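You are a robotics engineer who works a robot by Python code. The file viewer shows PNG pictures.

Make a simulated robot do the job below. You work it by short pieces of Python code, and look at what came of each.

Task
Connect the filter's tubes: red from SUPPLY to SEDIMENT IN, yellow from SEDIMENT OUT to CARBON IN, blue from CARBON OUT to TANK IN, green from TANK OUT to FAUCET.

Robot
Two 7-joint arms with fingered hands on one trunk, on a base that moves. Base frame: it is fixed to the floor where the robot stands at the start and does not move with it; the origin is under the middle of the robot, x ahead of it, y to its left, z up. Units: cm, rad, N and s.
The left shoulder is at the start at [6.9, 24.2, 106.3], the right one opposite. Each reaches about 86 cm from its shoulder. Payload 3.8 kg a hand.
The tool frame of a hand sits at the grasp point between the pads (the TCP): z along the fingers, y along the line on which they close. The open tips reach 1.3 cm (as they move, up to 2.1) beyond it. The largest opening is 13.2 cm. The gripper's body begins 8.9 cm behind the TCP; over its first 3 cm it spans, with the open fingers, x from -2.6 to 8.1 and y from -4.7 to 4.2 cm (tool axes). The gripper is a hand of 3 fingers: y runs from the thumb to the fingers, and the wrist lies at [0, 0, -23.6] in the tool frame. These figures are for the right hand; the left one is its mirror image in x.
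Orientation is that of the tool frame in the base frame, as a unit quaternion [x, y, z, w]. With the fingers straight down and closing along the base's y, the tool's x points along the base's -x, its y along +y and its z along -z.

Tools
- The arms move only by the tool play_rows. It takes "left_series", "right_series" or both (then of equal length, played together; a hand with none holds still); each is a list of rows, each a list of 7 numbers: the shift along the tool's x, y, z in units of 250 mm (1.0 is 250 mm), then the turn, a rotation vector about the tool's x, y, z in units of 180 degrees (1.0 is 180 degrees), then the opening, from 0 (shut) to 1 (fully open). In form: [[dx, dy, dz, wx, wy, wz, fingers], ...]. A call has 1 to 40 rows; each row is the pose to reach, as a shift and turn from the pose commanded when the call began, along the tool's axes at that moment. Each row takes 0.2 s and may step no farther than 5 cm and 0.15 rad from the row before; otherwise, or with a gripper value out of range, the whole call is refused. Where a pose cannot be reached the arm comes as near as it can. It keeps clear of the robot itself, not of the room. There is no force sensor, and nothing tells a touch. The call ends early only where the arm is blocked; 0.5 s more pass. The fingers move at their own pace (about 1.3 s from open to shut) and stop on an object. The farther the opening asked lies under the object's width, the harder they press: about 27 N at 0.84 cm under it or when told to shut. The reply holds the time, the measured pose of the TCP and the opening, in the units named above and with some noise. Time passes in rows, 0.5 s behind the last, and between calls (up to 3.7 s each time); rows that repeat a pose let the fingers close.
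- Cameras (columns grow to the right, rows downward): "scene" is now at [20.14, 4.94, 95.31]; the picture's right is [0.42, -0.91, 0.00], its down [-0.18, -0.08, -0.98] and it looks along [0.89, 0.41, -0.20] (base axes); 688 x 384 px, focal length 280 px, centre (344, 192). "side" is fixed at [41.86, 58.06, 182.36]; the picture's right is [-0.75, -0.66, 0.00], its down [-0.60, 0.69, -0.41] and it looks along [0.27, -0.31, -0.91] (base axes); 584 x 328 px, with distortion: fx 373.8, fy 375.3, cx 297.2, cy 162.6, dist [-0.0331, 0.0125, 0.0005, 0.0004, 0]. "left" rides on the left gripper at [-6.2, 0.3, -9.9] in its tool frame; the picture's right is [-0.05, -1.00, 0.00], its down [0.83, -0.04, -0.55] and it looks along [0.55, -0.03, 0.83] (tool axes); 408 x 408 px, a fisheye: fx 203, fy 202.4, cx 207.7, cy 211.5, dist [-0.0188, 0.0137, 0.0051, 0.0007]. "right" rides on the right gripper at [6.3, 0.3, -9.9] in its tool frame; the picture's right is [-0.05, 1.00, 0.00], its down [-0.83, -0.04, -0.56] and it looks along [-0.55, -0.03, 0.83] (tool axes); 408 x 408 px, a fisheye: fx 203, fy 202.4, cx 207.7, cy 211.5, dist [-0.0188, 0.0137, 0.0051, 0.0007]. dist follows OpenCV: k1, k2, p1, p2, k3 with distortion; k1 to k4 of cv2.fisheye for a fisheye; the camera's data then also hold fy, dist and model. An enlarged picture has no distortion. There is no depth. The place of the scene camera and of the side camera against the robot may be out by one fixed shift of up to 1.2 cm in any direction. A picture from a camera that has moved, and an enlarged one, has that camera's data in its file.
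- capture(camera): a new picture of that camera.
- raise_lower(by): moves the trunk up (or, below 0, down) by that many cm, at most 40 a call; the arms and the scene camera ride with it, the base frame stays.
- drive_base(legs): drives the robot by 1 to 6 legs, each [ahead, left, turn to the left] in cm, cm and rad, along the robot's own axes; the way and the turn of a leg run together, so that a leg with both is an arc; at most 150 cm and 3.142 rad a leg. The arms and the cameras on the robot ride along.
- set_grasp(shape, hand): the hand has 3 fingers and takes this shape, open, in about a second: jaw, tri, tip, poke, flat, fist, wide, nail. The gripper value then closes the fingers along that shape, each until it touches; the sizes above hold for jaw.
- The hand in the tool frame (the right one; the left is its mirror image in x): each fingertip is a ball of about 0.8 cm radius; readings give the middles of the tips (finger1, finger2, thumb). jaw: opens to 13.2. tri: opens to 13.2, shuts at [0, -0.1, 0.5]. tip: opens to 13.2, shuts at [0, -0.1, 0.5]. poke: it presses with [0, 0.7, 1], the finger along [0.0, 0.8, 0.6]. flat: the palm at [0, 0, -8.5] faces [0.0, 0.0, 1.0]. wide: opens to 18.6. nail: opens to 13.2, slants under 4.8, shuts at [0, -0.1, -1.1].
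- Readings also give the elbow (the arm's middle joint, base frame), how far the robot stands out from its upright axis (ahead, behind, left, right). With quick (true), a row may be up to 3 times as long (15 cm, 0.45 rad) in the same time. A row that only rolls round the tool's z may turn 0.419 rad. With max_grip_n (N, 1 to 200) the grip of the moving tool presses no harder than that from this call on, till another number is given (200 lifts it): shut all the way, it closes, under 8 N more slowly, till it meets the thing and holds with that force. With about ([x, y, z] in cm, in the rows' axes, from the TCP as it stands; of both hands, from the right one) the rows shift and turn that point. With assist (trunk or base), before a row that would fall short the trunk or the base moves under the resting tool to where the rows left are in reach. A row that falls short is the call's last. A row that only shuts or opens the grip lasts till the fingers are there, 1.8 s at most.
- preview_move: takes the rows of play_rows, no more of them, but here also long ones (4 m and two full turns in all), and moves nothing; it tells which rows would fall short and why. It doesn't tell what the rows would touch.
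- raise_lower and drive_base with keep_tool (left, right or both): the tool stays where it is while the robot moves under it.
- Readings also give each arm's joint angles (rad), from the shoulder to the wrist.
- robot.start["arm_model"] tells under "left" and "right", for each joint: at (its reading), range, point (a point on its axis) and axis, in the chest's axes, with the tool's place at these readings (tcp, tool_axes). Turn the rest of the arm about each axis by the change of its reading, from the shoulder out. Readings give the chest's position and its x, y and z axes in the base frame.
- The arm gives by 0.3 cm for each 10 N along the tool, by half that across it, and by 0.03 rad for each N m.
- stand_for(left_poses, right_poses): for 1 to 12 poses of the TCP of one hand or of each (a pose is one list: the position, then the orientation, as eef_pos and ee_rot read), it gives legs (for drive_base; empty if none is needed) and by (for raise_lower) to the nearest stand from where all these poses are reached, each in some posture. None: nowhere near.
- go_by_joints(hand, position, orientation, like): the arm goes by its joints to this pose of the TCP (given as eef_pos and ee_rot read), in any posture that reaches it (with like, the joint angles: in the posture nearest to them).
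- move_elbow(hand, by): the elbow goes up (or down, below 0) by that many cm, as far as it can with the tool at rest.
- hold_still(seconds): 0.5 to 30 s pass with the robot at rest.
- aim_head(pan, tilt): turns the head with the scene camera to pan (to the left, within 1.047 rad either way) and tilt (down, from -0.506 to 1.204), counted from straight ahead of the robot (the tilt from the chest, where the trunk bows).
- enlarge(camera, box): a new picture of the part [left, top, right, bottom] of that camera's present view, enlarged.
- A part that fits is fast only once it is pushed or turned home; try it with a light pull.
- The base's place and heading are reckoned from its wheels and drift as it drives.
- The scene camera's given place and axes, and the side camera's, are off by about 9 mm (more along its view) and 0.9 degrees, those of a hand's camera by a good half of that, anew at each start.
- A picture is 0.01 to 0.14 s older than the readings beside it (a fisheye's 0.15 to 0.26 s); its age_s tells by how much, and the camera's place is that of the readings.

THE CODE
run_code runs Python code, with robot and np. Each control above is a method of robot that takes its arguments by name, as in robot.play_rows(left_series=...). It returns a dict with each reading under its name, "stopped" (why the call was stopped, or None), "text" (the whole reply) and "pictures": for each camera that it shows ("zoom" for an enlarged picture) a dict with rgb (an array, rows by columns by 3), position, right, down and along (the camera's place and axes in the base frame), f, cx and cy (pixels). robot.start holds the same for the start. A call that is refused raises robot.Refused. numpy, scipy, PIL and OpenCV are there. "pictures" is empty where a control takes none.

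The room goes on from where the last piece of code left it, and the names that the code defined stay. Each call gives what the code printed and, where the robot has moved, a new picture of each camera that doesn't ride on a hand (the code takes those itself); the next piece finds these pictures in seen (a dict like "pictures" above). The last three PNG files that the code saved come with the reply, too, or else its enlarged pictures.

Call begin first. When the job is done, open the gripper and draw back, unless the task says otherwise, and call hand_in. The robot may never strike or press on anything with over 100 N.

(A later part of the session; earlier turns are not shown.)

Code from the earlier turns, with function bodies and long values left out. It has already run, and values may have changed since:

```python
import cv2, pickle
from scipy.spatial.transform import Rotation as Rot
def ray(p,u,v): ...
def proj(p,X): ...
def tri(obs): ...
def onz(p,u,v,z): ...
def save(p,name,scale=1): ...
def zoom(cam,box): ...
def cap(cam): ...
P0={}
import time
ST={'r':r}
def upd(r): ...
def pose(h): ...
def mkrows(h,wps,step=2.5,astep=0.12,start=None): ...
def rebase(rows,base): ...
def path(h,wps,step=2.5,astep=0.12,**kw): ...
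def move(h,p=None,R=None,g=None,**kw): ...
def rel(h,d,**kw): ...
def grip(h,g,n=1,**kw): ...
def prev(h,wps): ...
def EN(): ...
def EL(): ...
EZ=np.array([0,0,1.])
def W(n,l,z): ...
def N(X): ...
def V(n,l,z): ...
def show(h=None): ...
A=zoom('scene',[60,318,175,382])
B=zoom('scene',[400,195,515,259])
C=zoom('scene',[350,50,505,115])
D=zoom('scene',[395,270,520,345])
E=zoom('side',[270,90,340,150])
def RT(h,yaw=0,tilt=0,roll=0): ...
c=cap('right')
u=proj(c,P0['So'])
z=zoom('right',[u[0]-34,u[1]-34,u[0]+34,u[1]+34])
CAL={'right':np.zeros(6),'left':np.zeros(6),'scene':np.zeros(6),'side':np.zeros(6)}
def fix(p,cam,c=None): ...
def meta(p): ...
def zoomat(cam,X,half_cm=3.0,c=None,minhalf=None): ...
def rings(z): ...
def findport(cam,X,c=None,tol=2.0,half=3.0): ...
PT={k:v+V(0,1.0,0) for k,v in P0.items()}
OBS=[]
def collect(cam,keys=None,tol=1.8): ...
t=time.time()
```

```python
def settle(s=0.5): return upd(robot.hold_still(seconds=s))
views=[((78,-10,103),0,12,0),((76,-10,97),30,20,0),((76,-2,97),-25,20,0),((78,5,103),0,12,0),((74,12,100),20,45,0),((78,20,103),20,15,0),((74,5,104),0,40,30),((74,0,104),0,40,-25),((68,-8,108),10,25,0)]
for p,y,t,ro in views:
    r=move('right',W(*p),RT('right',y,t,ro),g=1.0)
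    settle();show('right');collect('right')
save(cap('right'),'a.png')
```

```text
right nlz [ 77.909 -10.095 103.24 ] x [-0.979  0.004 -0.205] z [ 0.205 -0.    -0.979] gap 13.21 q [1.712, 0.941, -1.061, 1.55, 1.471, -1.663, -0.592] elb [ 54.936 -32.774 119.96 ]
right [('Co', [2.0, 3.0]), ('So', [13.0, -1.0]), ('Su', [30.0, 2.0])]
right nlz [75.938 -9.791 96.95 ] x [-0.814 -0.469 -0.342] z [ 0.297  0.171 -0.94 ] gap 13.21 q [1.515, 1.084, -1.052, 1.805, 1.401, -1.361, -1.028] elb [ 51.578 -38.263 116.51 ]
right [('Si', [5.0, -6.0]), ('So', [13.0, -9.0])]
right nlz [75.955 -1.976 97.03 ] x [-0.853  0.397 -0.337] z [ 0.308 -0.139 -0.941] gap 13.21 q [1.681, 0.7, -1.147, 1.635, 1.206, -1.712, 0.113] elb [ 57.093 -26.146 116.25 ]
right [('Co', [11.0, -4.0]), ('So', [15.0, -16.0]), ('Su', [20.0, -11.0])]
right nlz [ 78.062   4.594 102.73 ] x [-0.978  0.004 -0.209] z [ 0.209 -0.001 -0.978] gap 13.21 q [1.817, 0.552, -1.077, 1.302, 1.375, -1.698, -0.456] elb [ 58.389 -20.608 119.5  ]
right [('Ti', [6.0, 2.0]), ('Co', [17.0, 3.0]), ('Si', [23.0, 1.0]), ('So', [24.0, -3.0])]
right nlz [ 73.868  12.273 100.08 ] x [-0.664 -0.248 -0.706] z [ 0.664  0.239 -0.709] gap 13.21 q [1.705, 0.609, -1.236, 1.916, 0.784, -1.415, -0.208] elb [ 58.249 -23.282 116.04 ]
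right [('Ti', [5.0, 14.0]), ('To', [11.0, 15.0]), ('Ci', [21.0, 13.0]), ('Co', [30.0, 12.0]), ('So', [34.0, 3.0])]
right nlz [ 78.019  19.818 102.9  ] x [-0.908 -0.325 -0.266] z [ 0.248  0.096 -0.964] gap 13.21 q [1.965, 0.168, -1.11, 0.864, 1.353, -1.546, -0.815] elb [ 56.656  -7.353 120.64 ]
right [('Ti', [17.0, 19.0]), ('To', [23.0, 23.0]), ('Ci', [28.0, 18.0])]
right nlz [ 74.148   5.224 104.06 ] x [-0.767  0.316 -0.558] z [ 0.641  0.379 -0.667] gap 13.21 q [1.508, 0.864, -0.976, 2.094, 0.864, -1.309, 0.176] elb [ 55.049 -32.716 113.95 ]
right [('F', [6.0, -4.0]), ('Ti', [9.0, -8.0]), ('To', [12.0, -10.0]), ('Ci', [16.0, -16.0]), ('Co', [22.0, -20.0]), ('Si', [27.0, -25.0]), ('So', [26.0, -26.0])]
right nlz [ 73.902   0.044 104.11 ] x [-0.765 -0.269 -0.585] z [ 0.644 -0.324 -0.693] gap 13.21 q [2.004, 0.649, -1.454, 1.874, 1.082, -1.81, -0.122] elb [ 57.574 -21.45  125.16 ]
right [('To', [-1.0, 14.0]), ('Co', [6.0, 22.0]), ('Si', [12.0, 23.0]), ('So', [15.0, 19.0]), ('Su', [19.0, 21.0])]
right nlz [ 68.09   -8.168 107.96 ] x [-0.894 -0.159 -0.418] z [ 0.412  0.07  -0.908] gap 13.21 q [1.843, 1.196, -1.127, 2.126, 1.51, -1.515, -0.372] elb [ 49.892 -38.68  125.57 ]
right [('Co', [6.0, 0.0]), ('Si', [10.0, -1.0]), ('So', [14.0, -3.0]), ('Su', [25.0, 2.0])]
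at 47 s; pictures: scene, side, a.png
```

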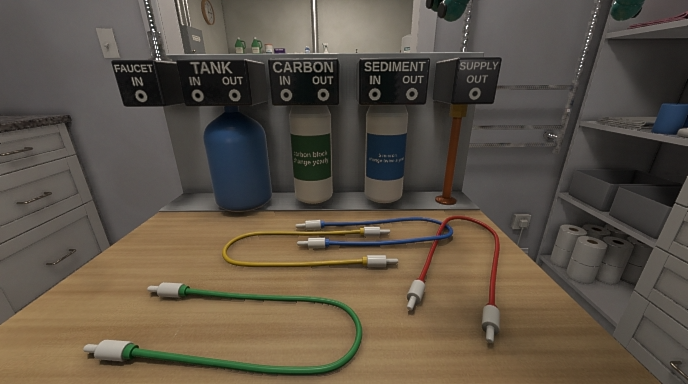

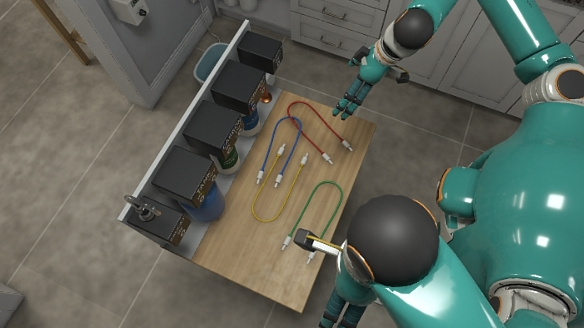

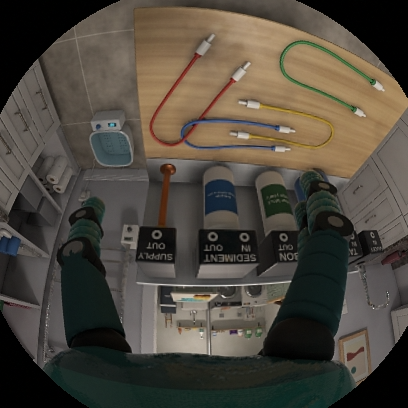

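```python
from scipy.optimize import least_squares
for pan,tilt in [(-0.45,0.1),(0.5,0.1),(0,0.4)]:
    upd(robot.aim_head(pan=pan,tilt=tilt));settle();collect('scene')
KEYS=list(PT)
def solve(cams,obs):
    def unpack(x):
        return {c:x[6*i:6*i+6] for i,c in enumerate(cams)},{k:x[6*len(cams)+3*i:6*len(cams)+3*i+3] for i,k in enumerate(KEYS)}
    def f(x):
        C,P=unpack(x);res=[]
        for cam,k,m,u,v in obs:
            o,d=ray(fix(m,cam,C.get(cam)),u,v);e=P[k]-o
            res+=list((e-d*(e@d))/0.05)
        for c in cams: res+=list(C[c]/np.array([.6,.6,.6,.012,.012,.012]))
        for k in KEYS: res+=list((P[k]-PT[k])/5)
        return np.array(res)
    x0=np.concatenate([CAL[c] for c in cams]+[PT[k] for k in KEYS])
    s=least_squares(f,x0,loss='soft_l1')
    C,P=unpack(s.x);r_=f(s.x)[:3*len(obs)].reshape(-1,3)*0.05
    cov=np.linalg.inv(s.jac.T@s.jac);sd=np.sqrt(np.diag(cov))
    return C,P,np.linalg.norm(r_,axis=1),unpack(sd)
C,P,e,sd=solve(['right','scene'],OBS)
print(C,sd[0]);print(e)
for k in P: print(k,N(P[k]),sd[1][k])
```

```text
scene [('Ci', [-48.0, 3.0]), ('Co', [-39.0, 5.0]), ('Si', [-28.0, 10.0]), ('So', [-21.0, 14.0]), ('Su', [-18.0, 13.0])]
scene [('F', [-13.0, -8.0]), ('Ti', [-12.0, -7.0]), ('To', [-11.0, -8.0]), ('Ci', [-6.0, -7.0]), ('Co', [-5.0, -9.0]), ('Si', [2.0, -9.0]), ('So', [10.0, -7.0])]
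scene [('F', [-41.0, -15.0]), ('Ti', [-36.0, -10.0]), ('To', [-31.0, -9.0]), ('Ci', [-25.0, -5.0]), ('Co', [-23.0, -5.0]), ('Si', [-17.0, -2.0]), ('So', [-14.0, 2.0]), ('Su', [-13.0, -2.0])]
{'right': array([ 0.705, -0.208, -0.587, -0.012,  0.002,  0.005]), 'scene': array([-0.298,  0.167,  0.585,  0.013, -0.01 ,  0.004])} {'right': array([0.07 , 0.086, 0.042, 0.002, 0.002, 0.001]), 'scene': array([0.112, 0.142, 0.041, 0.003, 0.002, 0.001])}
[0.087 0.047 0.052 0.05  0.066 0.068 0.038 0.042 0.017 0.037 0.036 0.084 0.074 0.042 0.049 0.045 0.032 0.03  0.042 0.105 0.072 0.06  0.094 0.122
 0.086 0.027 0.03  0.028 0.071 0.071 0.041 0.085 0.038 0.043 0.078 0.107 0.114 0.071 0.056 0.089 0.096 0.089 0.058 0.012 0.02  0.048 0.081 0.112
 0.101 0.08  0.062 0.023 0.05  0.044 0.027 0.013 0.041 0.064 0.094 0.065 0.062 0.032 0.037 0.017 0.038 0.04  0.038]
F [ 88.658  37.675 100.443] [0.159 0.211 0.078]
Ti [ 88.521  28.784 100.476] [0.095 0.106 0.064]
To [ 88.497  23.111 100.509] [0.097 0.089 0.064]
Ci [ 88.446  15.247 100.542] [0.116 0.071 0.061]
Co [ 88.575   9.645 100.518] [0.089 0.056 0.06 ]
Si [ 88.579   1.839 100.539] [0.073 0.051 0.063]
So [ 88.674  -3.766 100.535] [0.065 0.042 0.062]
Su [ 88.836 -13.275 100.521] [0.108 0.045 0.064]
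at 53 s; pictures: scene, side, 182_zoom.png, 183_zoom.png, 184_zoom.png
```

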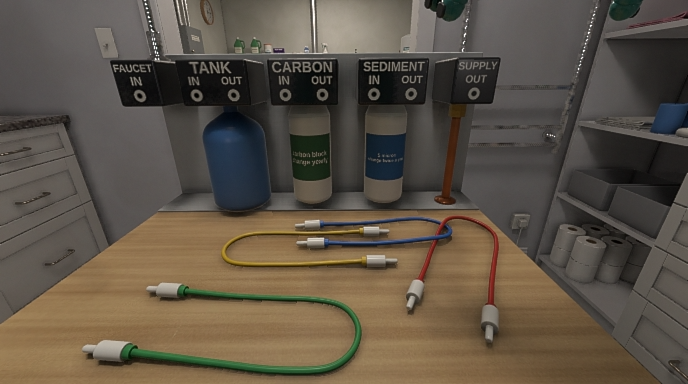

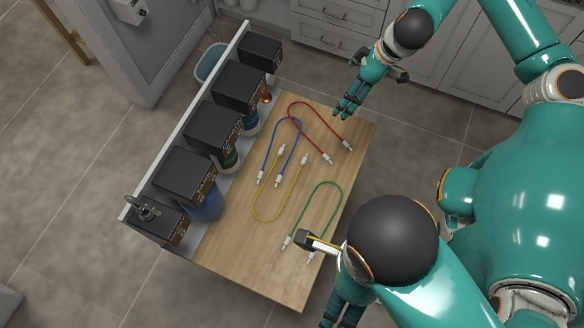

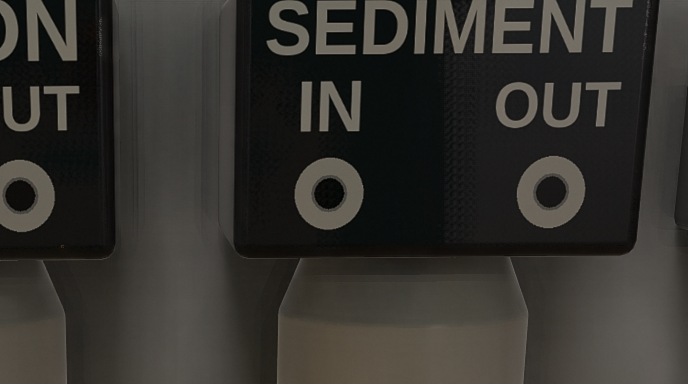

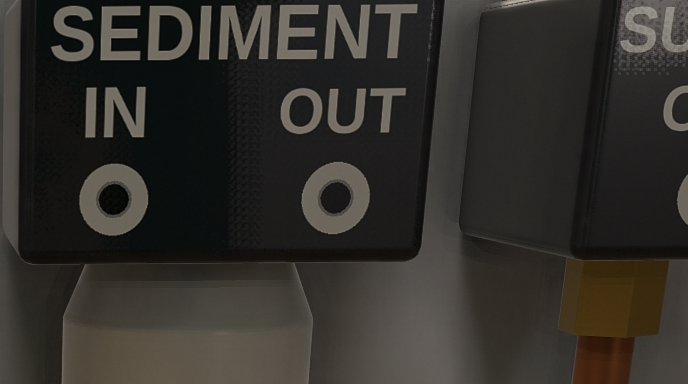

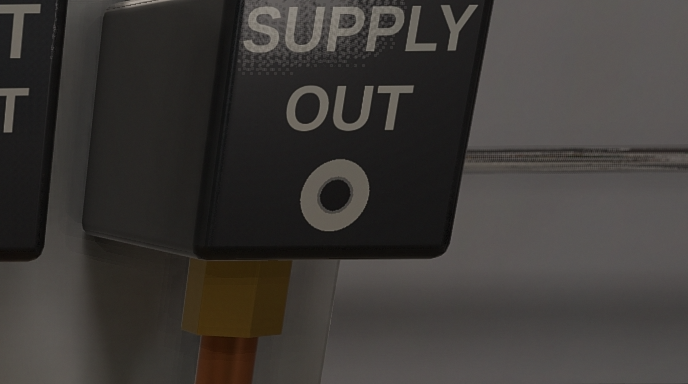

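```python
for c_ in CAL: CAL[c_]=np.r_[C.get(c_,np.zeros(6)),0.0]
def fix(p,cam,c=None):
    c=CAL[cam] if c is None else c
    q=dict(p);M=np.array([p['right'],p['down'],p['along']]).T
    M=Rot.from_matrix(M).as_matrix()
    q['position']=np.array(p['position'])+M@c[:3]
    M=M@Rot.from_rotvec(c[3:6]).as_matrix()
    q['right'],q['down'],q['along']=M.T
    q['f']=p['f']*(1+c[6])
    if 'fy' in p: q['fy']=p['fy']*(1+c[6])
    return q
def solve2(cams,obs,fs=0.01):
    nc=7*len(cams)
    def unpack(x):
        n0,z0,sl=x[nc:nc+3]
        return {c:x[7*i:7*i+7] for i,c in enumerate(cams)},{k:W(n0+sl*x[nc+3+i],x[nc+3+i],z0) for i,k in enumerate(KEYS)}
    def f(x):
        C,P=unpack(x);res=[]
        for cam,k,m,u,v in obs:
            o,d=ray(fix(m,cam,C.get(cam)),u,v);e=P[k]-o
            res+=list((e-d*(e@d))/0.05)
        for c in cams: res+=list(C[c]/np.array([.6,.6,.6,.012,.012,.012,fs]))
        return np.array(res)
    x0=np.concatenate([CAL[c] for c in cams]+[[88.6,100.5,0],[N(PT[k])[1] for k in KEYS]])
    s=least_squares(f,x0,loss='soft_l1')
    C,P=unpack(s.x);r_=f(s.x)[:3*len(obs)].reshape(-1,3)*0.05
    sd=np.sqrt(np.diag(np.linalg.inv(s.jac.T@s.jac)))
    return C,P,np.linalg.norm(r_,axis=1),s.x[nc:nc+3],sd
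for fs in (1e-5,0.01):
    C,P,e,pl,sd=solve2(['right','scene'],OBS,fs)
    print(C,pl,np.sqrt((e**2).mean()),e.max());print(sd)
    print({k:np.round(N(P[k])[1],2) for k in P})
```

```text
{'right': array([ 0.672, -0.21 , -0.596, -0.011,  0.003,  0.005, -0.   ]), 'scene': array([-0.244,  0.231,  0.586,  0.014, -0.011,  0.004,  0.   ])} [ 88.647 100.511  -0.009] 0.06675883510997259 0.14709828109658057
[0.068 0.086 0.04  0.002 0.002 0.001 0.    0.101 0.134 0.039 0.003 0.002 0.001 0.    0.044 0.057 0.002 0.09  0.066 0.055 0.047 0.043 0.046 0.043
 0.052]
{'F': np.float64(37.47), 'Ti': np.float64(28.72), 'To': np.float64(23.1), 'Ci': np.float64(15.26), 'Co': np.float64(9.64), 'Si': np.float64(1.85), 'So': np.float64(-3.77), 'Su': np.float64(-13.25)}
{'right': array([ 0.684, -0.209, -0.488, -0.011,  0.002,  0.005, -0.005]), 'scene': array([-0.233,  0.254,  0.474,  0.014, -0.011,  0.004,  0.003])} [ 88.643 100.51   -0.009] 0.06613169109603051 0.13114220792019826
[0.069 0.086 0.121 0.002 0.002 0.001 0.005 0.103 0.137 0.286 0.003 0.002 0.001 0.007 0.044 0.057 0.002 0.09  0.067 0.055 0.047 0.043 0.047 0.043
 0.052]
{'F': np.float64(37.46), 'Ti': np.float64(28.72), 'To': np.float64(23.1), 'Ci': np.float64(15.26), 'Co': np.float64(9.64), 'Si': np.float64(1.85), 'So': np.float64(-3.77), 'Su': np.float64(-13.26)}
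at 53 s; pictures: none, as the robot has not moved
```

```python
C,P,e,pl,sd=solve2(['right','scene'],OBS,1e-5)
CAL.update(C);PT=dict(P);PYAW=0.5
from scipy.ndimage import map_coordinates
DIM=dict(Ls=1.8,rs=0.375,Lb=2.8,rb=0.9,Lc=0.65,rc=0.65)
def pproj(z,X):
    X=np.atleast_2d(X)-z['position'];d=X@z['along']
    return np.c_[X@z['right']/d*z['f']+z['cx'],X@z['down']/d*z['f']+z['cy']]
def adir(yaw,pit):
    yaw,pit=np.radians(yaw),np.radians(pit);return V(np.cos(yaw)*np.cos(pit),np.sin(yaw)*np.cos(pit),np.sin(pit))
def angs(a):
    return float(np.degrees(np.arctan2(a@EL(),a@EN()))),float(np.degrees(np.arcsin(a[2]/np.linalg.norm(a))))
def parts(D):
    Ls,rs,Lb,rb,Lc,rc=[D[k] for k in('Ls','rs','Lb','rb','Lc','rc')]
    q=0.13;b=0.1  # profiles: (s ahead of the body's front, radius)
    return [[(Ls,rs-q),(Ls-0.3*q,rs-0.3*q),(Ls-q,rs),(0,rs)],[(0,rb-b),(-0.3*b,rb-0.3*b),(-b,rb),(-Lb+b,rb),(-Lb+0.3*b,rb-0.3*b),(-Lb,rb-b)],[(-Lb,rc),(-Lb-Lc+b,rc),(-Lb-Lc,rc-b)]]
PH=np.linspace(0,2*np.pi,48,endpoint=False)
def cloud(F,a,prof):
    u=np.cross(a,EZ+[0.01,0,0]);u/=np.linalg.norm(u);v=np.cross(a,u)
    ring=np.outer(np.cos(PH),u)+np.outer(np.sin(PH),v)
    return np.vstack([F+s*a+r_*ring for s,r_ in prof])
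def outline(z,F,a,D,sp=5):
    pr=parts(D);P2=[pproj(z,cloud(F,a,p)) for p in pr]
    H=[cv2.convexHull(p.astype(np.float32),returnPoints=False)[:,0] for p in P2]
    front=(z['position']-F)@a>0;back=(z['position']-(F-D['Lb']*a))@a<0
    out=[]
    for i in range(3):
        h=H[i];cen=P2[i][h].mean(0);acc=0
        for j in range(len(h)):
            i0,i1=h[j],h[(j+1)%len(h)];p0,p1=P2[i][i0],P2[i][i1];L=np.linalg.norm(p1-p0)
            if L<1e-6: continue
            n=np.array([p1[1]-p0[1],p0[0]-p1[0]])/L
            if n@(p0-cen)<0:n=-n
            while acc<L:
                t=acc/L;p=p0+(p1-p0)*t;acc+=sp
                if any(cv2.pointPolygonTest(P2[k][H[k]].astype(np.float32),(float(p[0]),float(p[1])),True)>-1.5 for k in range(3) if k!=i): continue
                out.append((i,i0,i1,t,p,n))
            acc-=L
    return out
def tealmask(rgb):
    f=cv2.GaussianBlur(rgb.astype(np.float32),(0,0),1.5);R_,G_,B_=f[...,0],f[...,1],f[...,2]
    return ((G_>R_*1.45+2)&(B_>R_*1.25+2)&(B_>G_*0.68)&(B_<G_*1.3)&(G_>14))
def fitplug(zs,F,a,D=None,freedim=(),prior=None,ws=(14,8,5,3,3),pp=1.0,pa=15):
    """zs: corrected zoom pictures. F: centre of the body's front face; a: direction to the tip"""
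    D=dict(D or DIM);x=np.r_[F,angs(a),[D[k] for k in freedim]];x0=x.copy()
    labs=[cv2.GaussianBlur(np.sqrt(np.asarray(z['rgb']).astype(np.float32)+4)*16,(0,0),0.9) for z in zs]
    tm=[cv2.dilate(tealmask(np.asarray(z['rgb'])).astype(np.uint8),np.ones((5,5),np.uint8)) for z in zs]
    def un(x): d=dict(D);d.update(zip(freedim,x[5:]));return x[:3],adir(x[3],x[4]),d
    for w in ws:
        F,a,d=un(x);M=[]
        for zi,z in enumerate(zs):
            Hh,Ww=labs[zi].shape[:2];ss=np.arange(-w-1,w+1.01,0.5);m=[]
            for (i,i0,i1,t,p,n) in outline(z,F,a,d):
                if not(w<p[0]<Ww-w-1 and w<p[1]<Hh-w-1): continue
                pin=p-n*3
                if tm[zi][int(pin[1]),int(pin[0])] or tm[zi][int(p[1]),int(p[0])] and w>5: continue
                pts=p+np.outer(ss,n)
                pr=np.array([map_coordinates(labs[zi][...,c],[pts[:,1],pts[:,0]],order=1,mode='nearest') for c in range(3)]).T
                g=np.linalg.norm(pr[4:]-pr[:-4],axis=1);s=ss[2:-2]
                k=np.argmax(g*np.exp(-0.5*(s/w)**2))
                if g[k]<7: continue
                lo,hi=max(0,k-2),min(len(g),k+3);sk=(g[lo:hi]**2@s[lo:hi])/(g[lo:hi]**2).sum()
                m.append((i,i0,i1,t,p+n*sk,n,min(1,g[k]/25)))
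            M.append(m)
        def f(x):
            F,a,d=un(x);res=[];cl=[cloud(F,a,p) for p in parts(d)]
            for z,m in zip(zs,M):
                P2=[pproj(z,c) for c in cl]
                res+=[((P2[i][i0]*(1-t)+P2[i][i1]*t-q)@n)*wt/1.5 for i,i0,i1,t,q,n,wt in m]
            res+=list((x[:3]-x0[:3])/pp)+list((x[3:5]-x0[3:5])/pa)+list((x[5:]-x0[5:])/0.3)
            if prior: res+=list(prior(F,a))
            return np.array(res)
        s=least_squares(f,x,loss='cauchy',x_scale=np.r_[[.1]*3,1,1,[.1]*len(freedim)]);x=s.x
    F,a,d=un(x);r_=f(x)[:sum(map(len,M))]
    return F,a,d,([len(m) for m in M],round(float(np.median(np.abs(r_))*1.5),2))
def overlay(z,F,a,D=None,pts=(),crop=None):
    im=np.ascontiguousarray(np.asarray(z['rgb']).astype(np.uint8))
    im=(255*(im/255.)**0.75).astype(np.uint8)
    if F is not None:
        for (i,i0,i1,t,p,n) in outline(z,F,a,D or DIM,sp=6): cv2.circle(im,(int(round(p[0])),int(round(p[1]))),1,(255,0,255),-1)
    for X in pts:
        u=pproj(z,X)[0];cv2.drawMarker(im,(int(round(u[0])),int(round(u[1]))),(0,255,255),cv2.MARKER_CROSS,9,1)
    return im
def sheet(ims,name='a.png',cols=3):
    rows=[]
    for i in range(0,len(ims),cols):
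        g=ims[i:i+cols];H=max(x.shape[0] for x in g)
        rows.append(np.hstack([np.pad(x,((0,H-x.shape[0]),(0,4),(0,0))) for x in g]))
    Wd=max(x.shape[1] for x in rows)
    save(np.vstack([np.pad(x,((0,4),(0,Wd-x.shape[1]),(0,0))) for x in rows]),name)
def zf(cam,X,half=3.5):
    z=zoomat(cam,X,half);return None if z is None else fix(z,cam)
sc=fix(cap('scene'),'scene')
for nm,(u,v) in dict(r2tip=(489,340),r2c=(490,306),r1tip=(411,308),r1c=(419,280)).items(): print(nm,N(onz(sc,u,v,81.2)))
wp=[(W(68,-8,100),RT('right',-80,12)),(W(66,-6.5,92),RT('right',-165,12))]
print(prev('right',wp))
```

```text
r2tip [61.856 -6.674 81.2  ]
r2c [65.862 -8.624 81.2  ]
r1tip [65.549 -0.57  81.2  ]
r1c [69.799 -2.364 81.2  ]
every row is in reach
right fingertips at the last pose, as now bent (base frame): [[69.7, 8.3, 91.2], [67.7, 7.0, 91.7], [60.7, 20.2, 91.7]]
at 53 s; pictures: scene, side
```

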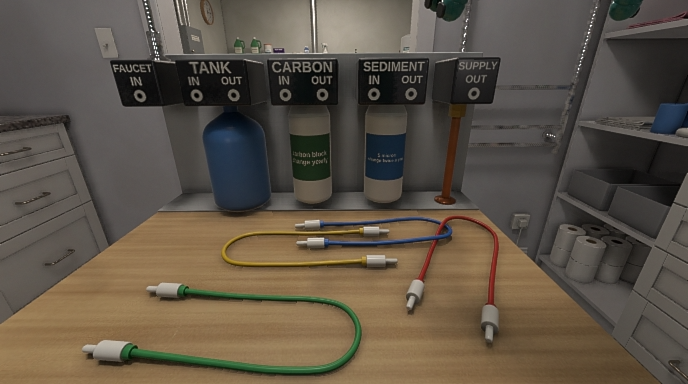

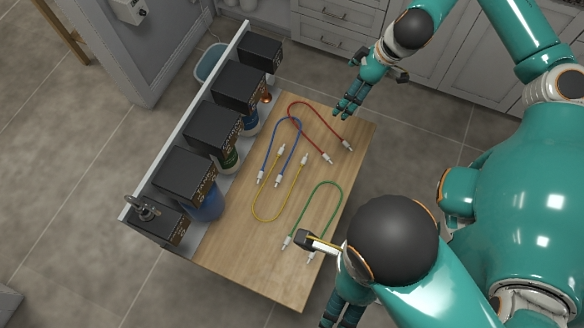

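```python
for ys in ([-70,-140,-206],[60,110,154]):
    wp=[(W(68,-8,100),RT('right',ys[0],12)),(W(66,-8,95),RT('right',ys[1],12)),(W(65,-8,90),RT('right',ys[2],12)),(W(65,-8,82),None)]
    print(prev('right',wp))
show()
```

```text
right hand would fall short: row 12, 13, 14, 15 (row 12: joint 7 at its end (1 is at the shoulder); short by 0.2 cm and 0.733 rad; another posture of the arm reaches the last pose; with assist the robot looks for a place from which the rows are in reach)
right fingertips at the last pose, as now bent (base frame): [[64.3, 4.7, 81.2], [62.0, 5.1, 81.7], [65.3, 19.6, 81.7]]
right hand would fall short: row 9, 10 (row 9: joint 7 at its end (1 is at the shoulder); short by 0.8 cm and 0.14 rad; another posture of the arm reaches the last pose; with assist the robot looks for a place from which the rows are in reach)
right fingertips at the last pose, as now bent (base frame): [[64.3, 4.7, 81.2], [62.0, 5.1, 81.7], [65.3, 19.6, 81.7]]
left nlz [ 53.165  35.286 128.25 ] x [-1.    -0.009 -0.004] z [ 0.004 -0.001 -1.   ] gap 13.17 q [0.227, 2.478, 0.562, 1.616, -0.602, 1.841, -1.023] elb [ 28.329  48.146 141.43 ]
right nlz [ 68.093  -8.159 107.97 ] x [-0.894 -0.159 -0.418] z [ 0.412  0.07  -0.908] gap 13.21 q [1.843, 1.196, -1.127, 2.126, 1.51, -1.515, -0.372] elb [ 49.892 -38.68  125.57 ]
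at 53 s; pictures: scene, side
```

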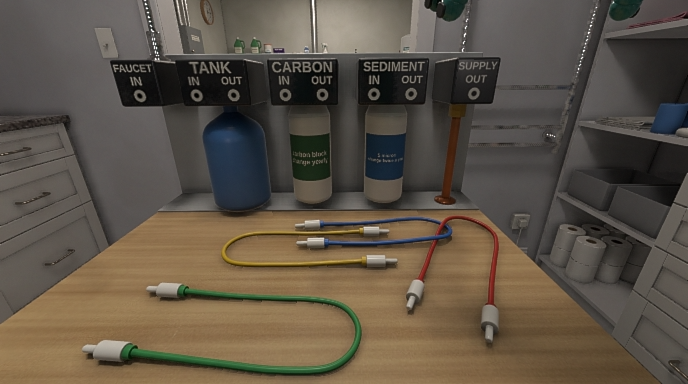

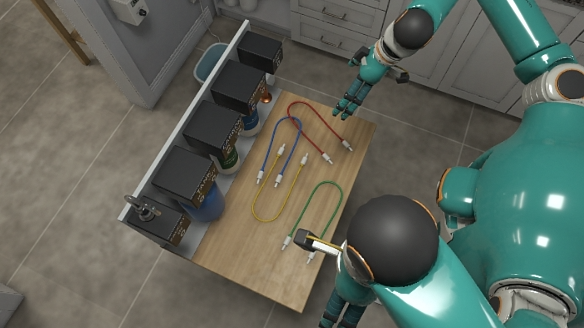

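```python
wp=[(W(66,-8,96),RT('right',60,10),0.45),(W(65,-8,90),RT('right',110,10)),(W(65,-8,88),RT('right',145,10))]
print(prev('right',wp))
path('right',wp);settle();show('right')
F=W(63.4,-7.4,81.2);a=adir(154,0)
zs=[zf('right',F-1.0*a,4),zf('scene',F-1.0*a,4)]
sheet([overlay(z,F,a) for z in zs]+[cap('right')['rgb']])
```

```text
every row is in reach
right fingertips at the last pose, as now bent (base frame): [[63.2, 4.8, 87.3], [60.9, 5.5, 87.7], [66.5, 19.4, 87.7]]
right nlz [64.863 -8.083 87.91 ] x [ 0.807 -0.563 -0.177] z [-0.146  0.101 -0.984] gap 5.94 q [1.51, 0.99, -1.264, 1.791, 1.672, -1.436, -2.991] elb [ 53.267 -35.8   114.29 ]
at 58 s; pictures: scene, side, a.png
```

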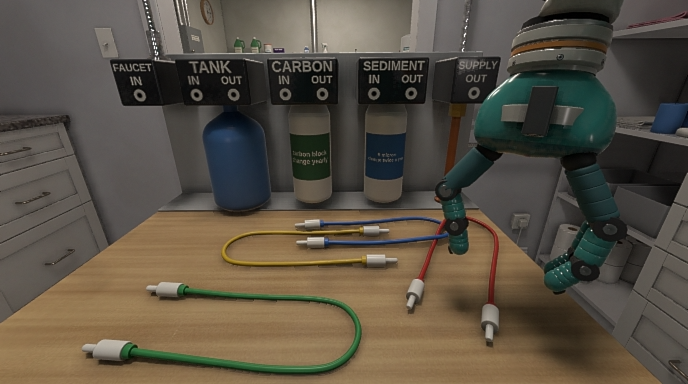

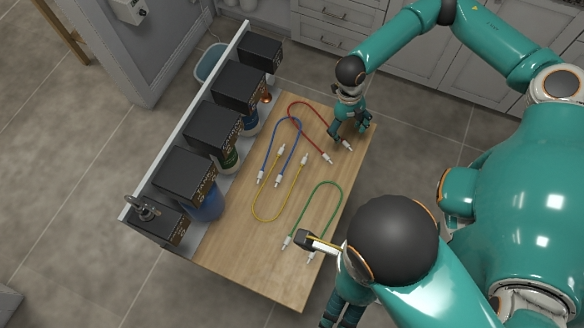

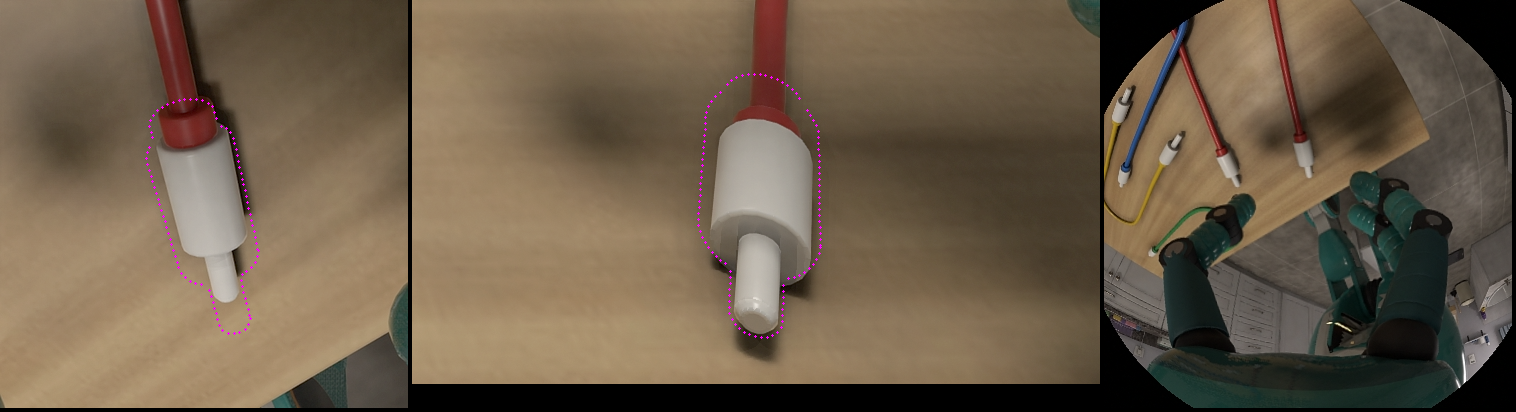

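```python
D0=dict(Ls=1.7,rs=0.32,Lb=2.5,rb=0.8,Lc=0.6,rc=0.55)
F1,a1,D1,q=fitplug(zs,W(63.6,-7.45,80.8),adir(154,0),D0,freedim=list(D0),ws=(20,14,8,5,3,3))
print(N(F1),angs(a1),D1,q)
sheet([cv2.resize(overlay(z,F1,a1,D1),None,fx=1.4,fy=1.4) for z in zs])
```

```text
[63.061 -7.255 81.245] (152.84273575452266, 1.2800956650469437) {'Ls': np.float64(1.4946978357945202), 'rs': np.float64(0.3046754544854644), 'Lb': np.float64(2.6626592341996544), 'rb': np.float64(0.7319682419672918), 'Lc': np.float64(0.7856346211938281), 'rc': np.float64(0.7241930864013001)} ([64, 80], 0.14)
at 58 s; pictures: a.png
```

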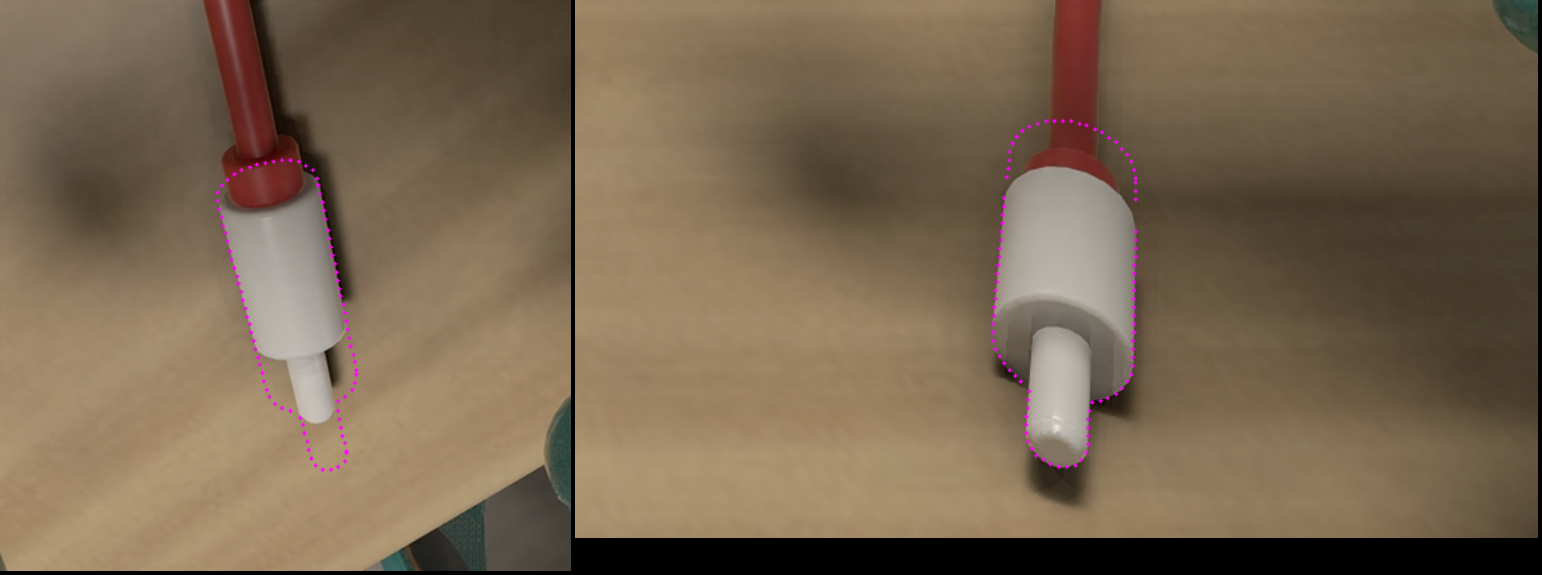

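```python
X,e=tri([(zs[0],226,297),(zs[1],344,320)]);print(N(X),e)
D0=dict(Ls=1.55,rs=0.32,Lb=2.4,rb=0.75,Lc=0.6,rc=0.52)
F1,a1,D1,q=fitplug(zs,X-1.55*adir(153,0),adir(153,0),D0,freedim=list(D0),ws=(10,8,5,3,3))
print(N(F1),angs(a1),D1,q)
sheet([cv2.resize(overlay(z,F1,a1,D1),None,fx=1.4,fy=1.4) for z in zs])
```

```text
[62.253 -6.824 80.747] [0.1, 0.1]
[63.053 -7.247 81.273] (152.66741005011102, 3.351721192003867) {'Ls': np.float64(1.56303925481835), 'rs': np.float64(0.3036404190187645), 'Lb': np.float64(2.604363265013452), 'rb': np.float64(0.7330464546545712), 'Lc': np.float64(0.9308413905922338), 'rc': np.float64(0.5240075103822717)} ([56, 98], 0.3)
at 58 s; pictures: a.png
```

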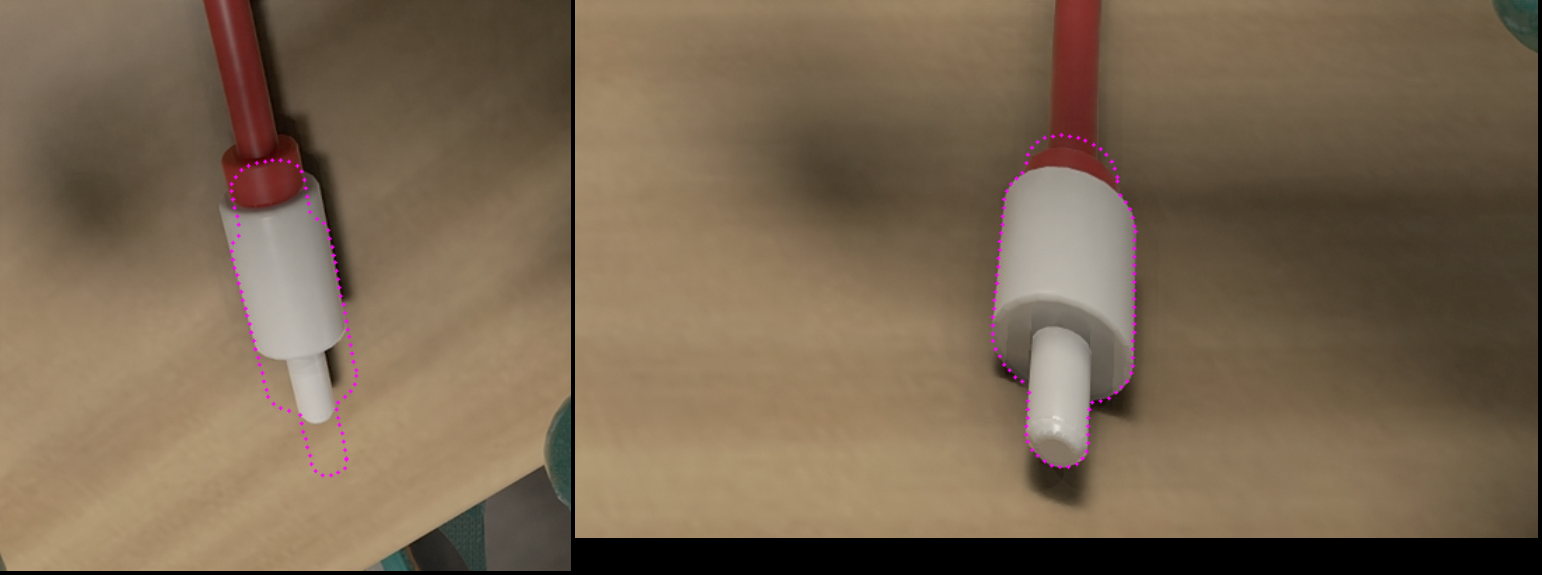

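```python
def shifted(z,o,F):
    q=dict(z);s=z['f']/((F-z['position'])@z['along']);q['cx']=z['cx']+o[0]*s;q['cy']=z['cy']+o[1]*s;return q
def fitplug(zs,F,a,D=None,freedim=(),prior=None,ws=(14,8,5,3,3),pp=1.0,pa=15,so=None):
    D=dict(D or DIM);nd=len(freedim);so=np.repeat(so or [0.1]*len(zs),2)
    x=np.r_[F,angs(a),[D[k] for k in freedim],np.zeros(2*len(zs))];x0=x.copy();F0=np.array(F)
    labs=[cv2.GaussianBlur(np.sqrt(np.asarray(z['rgb']).astype(np.float32)+4)*16,(0,0),0.9) for z in zs]
    tm=[cv2.dilate(tealmask(np.asarray(z['rgb'])).astype(np.uint8),np.ones((5,5),np.uint8)) for z in zs]
    def un(x):
        d=dict(D);d.update(zip(freedim,map(float,x[5:5+nd])))
        return x[:3],adir(x[3],x[4]),d,[shifted(z,x[5+nd+2*i:7+nd+2*i],F0) for i,z in enumerate(zs)]
    for w in ws:
        F,a,d,zz=un(x);M=[]
        for zi,z in enumerate(zz):
            Hh,Ww=labs[zi].shape[:2];ss=np.arange(-w-1,w+1.01,0.5);m=[]
            for (i,i0,i1,t,p,n) in outline(z,F,a,d,sp=4):
                if not(w+4<p[0]<Ww-w-5 and w+4<p[1]<Hh-w-5): continue
                pin=p-n*3
                if tm[zi][int(pin[1]),int(pin[0])] or tm[zi][int(p[1]),int(p[0])] and w>5: continue
                pts=p+np.outer(ss,n)
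                pr=np.array([map_coordinates(labs[zi][...,c],[pts[:,1],pts[:,0]],order=1,mode='nearest') for c in range(3)]).T
                g=np.linalg.norm(pr[4:]-pr[:-4],axis=1);s=ss[2:-2]
                k=np.argmax(g*np.exp(-0.5*(s/w)**2))
                if g[k]<7: continue
                lo,hi=max(0,k-2),min(len(g),k+3);sk=(g[lo:hi]**2@s[lo:hi])/(g[lo:hi]**2).sum()
                m.append((i,i0,i1,t,p+n*sk,n,min(1,g[k]/25)))
            M.append([np.array(c) for c in zip(*m)] if m else None)
        def f(x):
            F,a,d,zz=un(x);res=[];cl=[cloud(F,a,p) for p in parts(d)];off=np.cumsum([0]+[len(c) for c in cl]);cl=np.vstack(cl)
            for z,m in zip(zz,M):
                if m is None: continue
                i,i0,i1,t,q,n,wt=m;P2=pproj(z,cl)
                rr=((P2[off[i]+i0]*(1-t)[:,None]+P2[off[i]+i1]*t[:,None]-q)*n).sum(1)*wt/1.5
                cs=max(1,w/4);res+=list(np.sign(rr)*cs*np.sqrt(np.log1p((rr/cs)**2)))
            res+=list((x[:3]-x0[:3])/pp)+list((x[3:5]-x0[3:5])/pa)+list((x[5:5+nd]-x0[5:5+nd])/0.3)+list(x[5+nd:]/so)
            if prior: res+=list(prior(F,a))
            return np.array(res)
        s=least_squares(f,x,x_scale=np.r_[[.1]*3,1,1,[.1]*(len(x)-5)],max_nfev=40);x=s.x
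    F,a,d,zz=un(x);ns=[0 if m is None else len(m[0]) for m in M];r_=f(x)[:sum(ns)]
    return F,a,d,(ns,round(float(np.median(np.abs(r_))*1.5),2),np.round(x[5+nd:],2).tolist()),zz
F1,a1,D1,q,zz=fitplug(zs,X-1.55*adir(153,0),adir(153,0),D0,freedim=list(D0),ws=(10,8,5,3,3))
print(N(F1),angs(a1),D1,q)
sheet([cv2.resize(overlay(z,F1,a1,D1),None,fx=1.4,fy=1.4) for z in zz])
```

```text
[63.537 -7.575 80.678] (152.86676105429072, 0.7344677964849406) {'Ls': 1.5209975401638396, 'rs': 0.3141596832018557, 'Lb': 2.5019743263425642, 'rb': 0.752940074726653, 'Lc': 0.17474876654022783, 'rc': 0.6662275407696788} ([111, 117], 0.12, [-0.15, -0.01, 0.01, -0.04])
at 58 s; pictures: a.png
```

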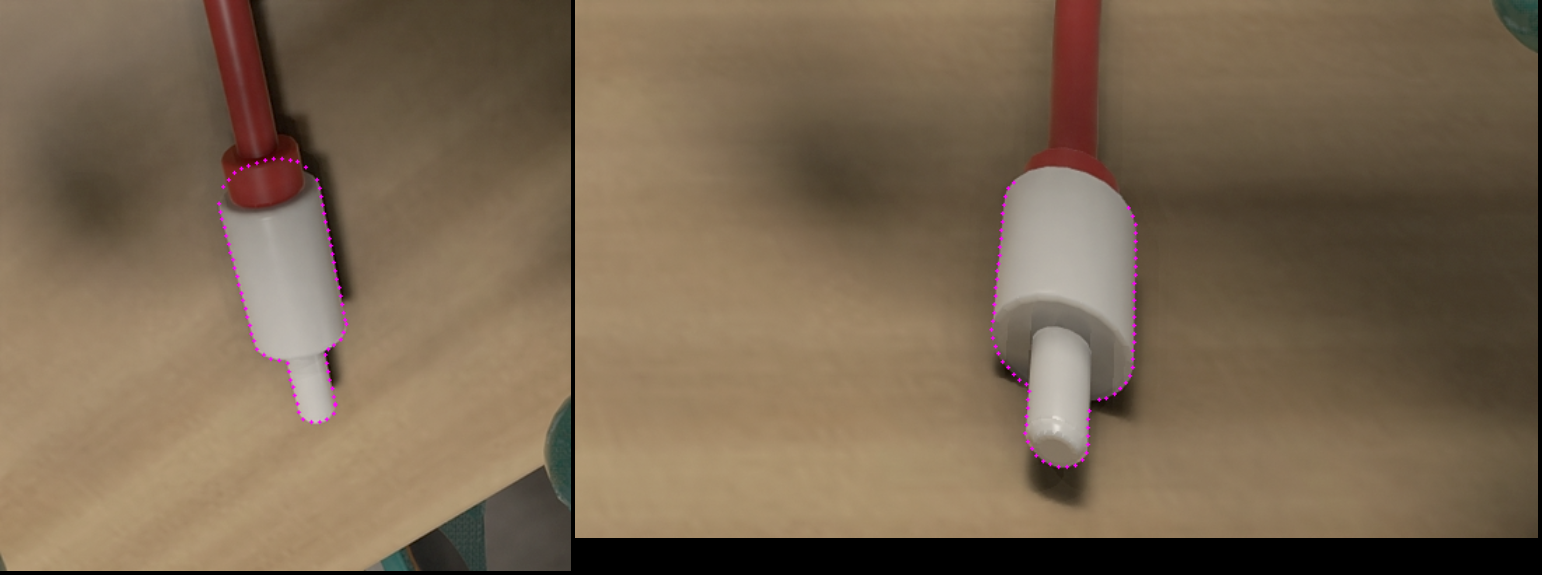

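```python
DIM=dict(Ls=1.52,rs=0.315,Lb=2.5,rb=0.75,Lc=0.6,rc=0.55)
ZT=79.95
def graspose(h,F,yaw,tilt=5,s=2.1,dz=0):
    R=RT(h,yaw,tilt);c=F-s*adir(yaw,0);c[2]=ZT+0.8+1.2*np.sin(np.radians(abs(tilt)))+dz
    return c-R.apply([0,0,0.5]),R
def fine(h,p,R,n=3,tol=0.05,atol=0.006,**kw):
    for i in range(n):
        q,Q=pose(h)
        if np.linalg.norm(q-p)<tol and (Q.inv()*R).magnitude()<atol: break
        r=move(h,p,R,**kw)
        if r.get('stopped'): break
    q,Q=pose(h);return N(q)-N(p),np.degrees((Q.inv()*R).magnitude())
pg,Rg=graspose('right',F1,152.9)
print(prev('right',[(pg+2*EZ,Rg),(pg,Rg)]))
move('right',pg+2.2*EZ,Rg,g=0.25,step=1.5);print(fine('right',pg+2.2*EZ,Rg));show('right');settle()
zs=[zf('right',F1-1.0*a1,4),zf('scene',F1-1.0*a1,4)]
F2,a2,_,q,zz=fitplug(zs,F1,a1,ws=(10,6,4,3))
print(N(F2),angs(a2),q)
def tipsW(h):
    p,R=pose(h);return [p+R.apply(t) for t in ST['r'][h+'_fingertips']]
sheet([overlay(z,F2,a2,pts=tipsW('right')) for z in zz])
```

```text
right hand would fall short: row 1, 2 (row 1: joint 7 at its end (1 is at the shoulder); short by 3.3 cm and 0.122 rad; another posture of the arm reaches the last pose; with assist the robot looks for a place from which the rows are in reach)
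right fingertips at the last pose, as now bent (base frame): [[65.6, 8.1, 80.9], [63.2, 8.5, 81.1], [65.6, 15.8, 81.1]]
(array([-0.31 ,  0.235,  2.487]), np.float64(5.449135676263674))
right nlz [65.135 -8.317 86.04 ] x [ 0.842 -0.525 -0.128] z [-0.104  0.075 -0.992] gap 3.24 q [1.433, 0.965, -1.213, 1.81, 1.559, -1.461, -3.012] elb [ 52.621 -35.919 112.44 ]
[63.653 -7.657 80.738] (152.91649934509067, 0.3220945781596374) ([118, 127], 0.25, [-0.21, -0.08, -0.03, 0.1])
at 61 s; pictures: scene, side, a.png
```

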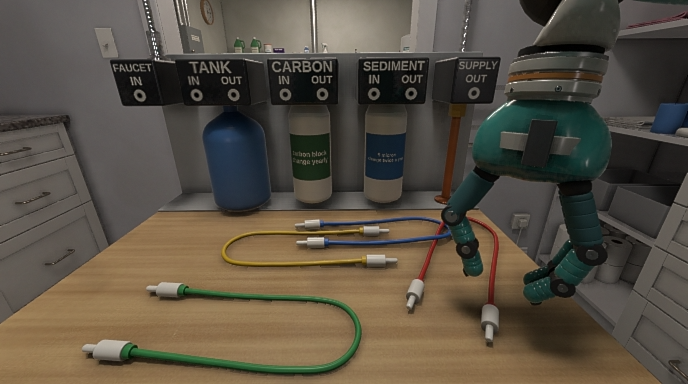

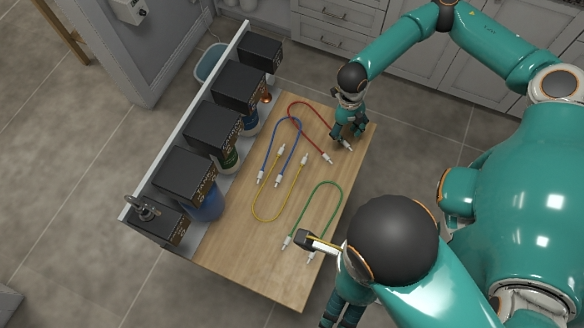

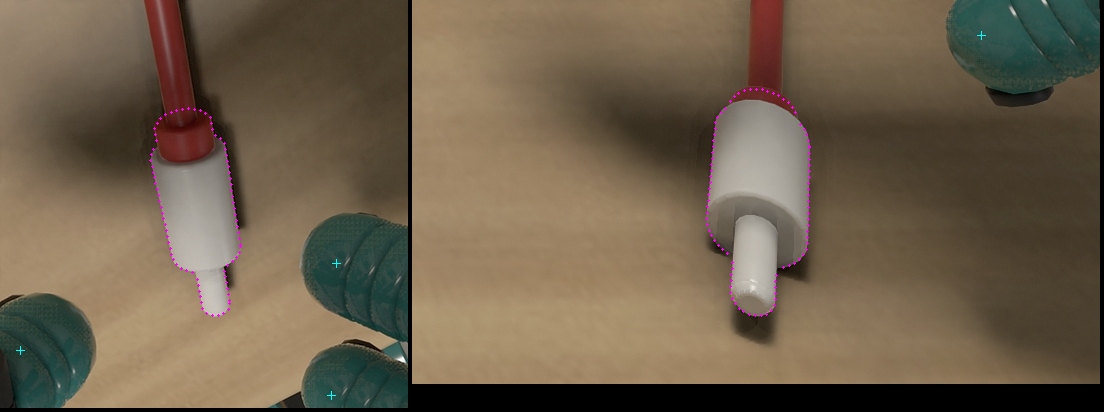

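```python
move('right',pg+4*EZ,RT('right',143,5));show('right')
r=upd(robot.move_elbow(hand='right',by=5));show('right')
pg,Rg=graspose('right',F2,152.9)
print(prev('right',[(pg+2*EZ,Rg),(pg,Rg)]))
```

```text
right nlz [65.315 -8.542 85.32 ] x [ 0.796 -0.599 -0.087] z [-0.071  0.05  -0.996] gap 3.24 q [1.431, 0.958, -1.229, 1.824, 1.506, -1.456, -2.904] elb [ 53.009 -35.917 112.27 ]
right nlz [65.273 -8.476 85.24 ] x [ 0.797 -0.597 -0.087] z [-0.071  0.05  -0.996] gap 3.24 q [1.606, 0.993, -1.461, 1.831, 1.606, -1.3, -2.897] elb [ 53.615 -35.533 116.45 ]
right hand would fall short: row 1, 2 (row 1: joint 7 at its end (1 is at the shoulder); short by 0.7 cm and 0.07 rad; another posture of the arm reaches the last pose; with assist the robot looks for a place from which the rows are in reach)
right fingertips at the last pose, as now bent (base frame): [[65.9, 9.2, 81.1], [63.6, 9.6, 81.3], [65.6, 14.3, 81.3]]
at 63 s; pictures: scene, side
```

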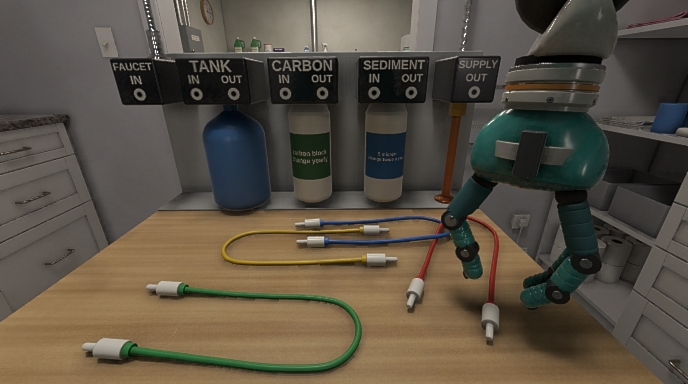

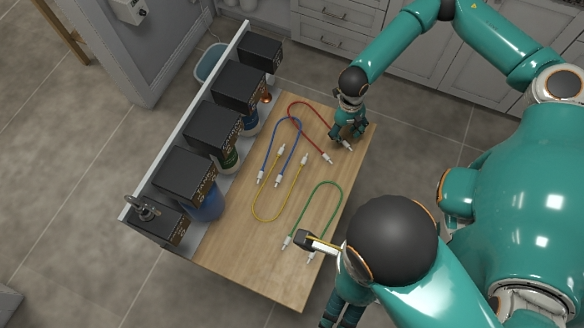

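```python
pg,Rg=graspose('right',F2,152.9);Rg=RT('right',147,5)
move('right',pg+1.5*EZ,Rg,step=1.5);print(fine('right',pg+1.5*EZ,Rg));show('right')
move('right',pg+0.3*EZ,Rg,step=0.6);print(fine('right',pg+0.3*EZ,Rg));show('right')
for i in range(2):
    rel('right',-0.15*EZ);print(N(pose('right')[0])-N(pg))
zs=[zf('right',F2-1.0*a2,4),zf('scene',F2-1.0*a2,4)]
sheet([overlay(z,F2,a2,pts=tipsW('right')) for z in zs])
```

```text
(array([ 0.041,  0.105, -0.013]), np.float64(0.17291428224569236))
right nlz [65.602 -8.529 82.84 ] x [ 0.834 -0.544 -0.088] z [-0.075  0.047 -0.996] gap 3.24 q [1.564, 0.963, -1.473, 1.792, 1.567, -1.276, -2.978] elb [ 53.83  -35.056 115.07 ]
(array([0.045, 0.02 , 0.007]), np.float64(0.2252358659736646))
right nlz [65.607 -8.614 81.66 ] x [ 0.835 -0.543 -0.088] z [-0.076  0.045 -0.996] gap 3.24 q [1.545, 0.955, -1.482, 1.782, 1.55, -1.26, -2.981] elb [ 53.873 -35.153 114.06 ]
[-0.101 -0.144  0.267]
[-0.117 -0.16   0.237]
at 66 s; pictures: scene, side, a.png
```

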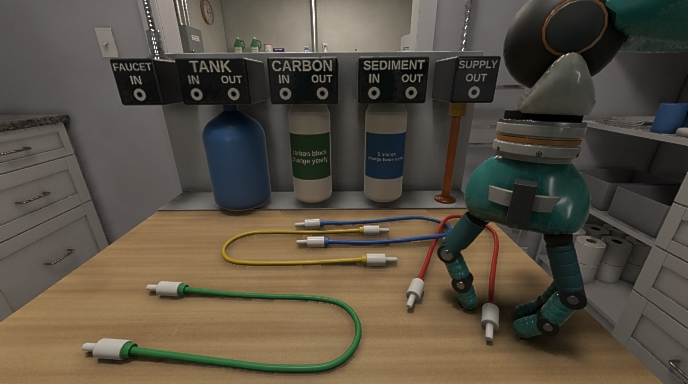

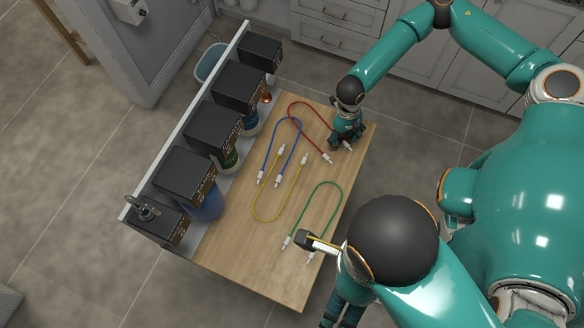

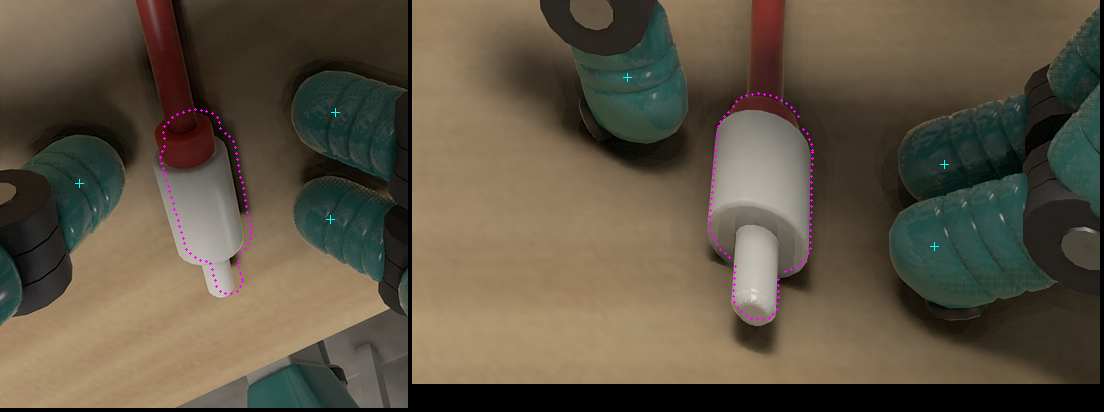

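```python
rel('right',0.2*EZ);print(N(pose('right')[0])-N(pg))
r=grip('right',0.0,max_grip_n=7);print(r['right_fingertips'],r['right_finger_gap'])
r=grip('right',0.0,n=3,max_grip_n=20);print(r['right_fingertips'],r['right_finger_gap']);show('right')
zs=[zf('right',F2-1.0*a2,4),zf('scene',F2-1.0*a2,4)]
sheet([overlay(z,F2,a2,pts=tipsW('right')) for z in zs])
```

```text
[-0.117 -0.16   0.277]
[[1.2, 1.06, 0.43], [-1.17, 1.4, 0.53], [0.01, -1.39, 0.41]] 1.1
[[1.15, 0.97, 0.49], [-1.15, 1.27, 0.52], [-0.03, -1.03, 0.37]] 0.82
right nlz [65.52  -8.755 81.58 ] x [ 0.835 -0.543 -0.086] z [-0.075  0.042 -0.996] gap 0.82 q [1.543, 0.955, -1.48, 1.78, 1.548, -1.26, -2.983] elb [ 53.852 -35.052 114.04 ]
at 69 s; pictures: scene, side, a.png
```

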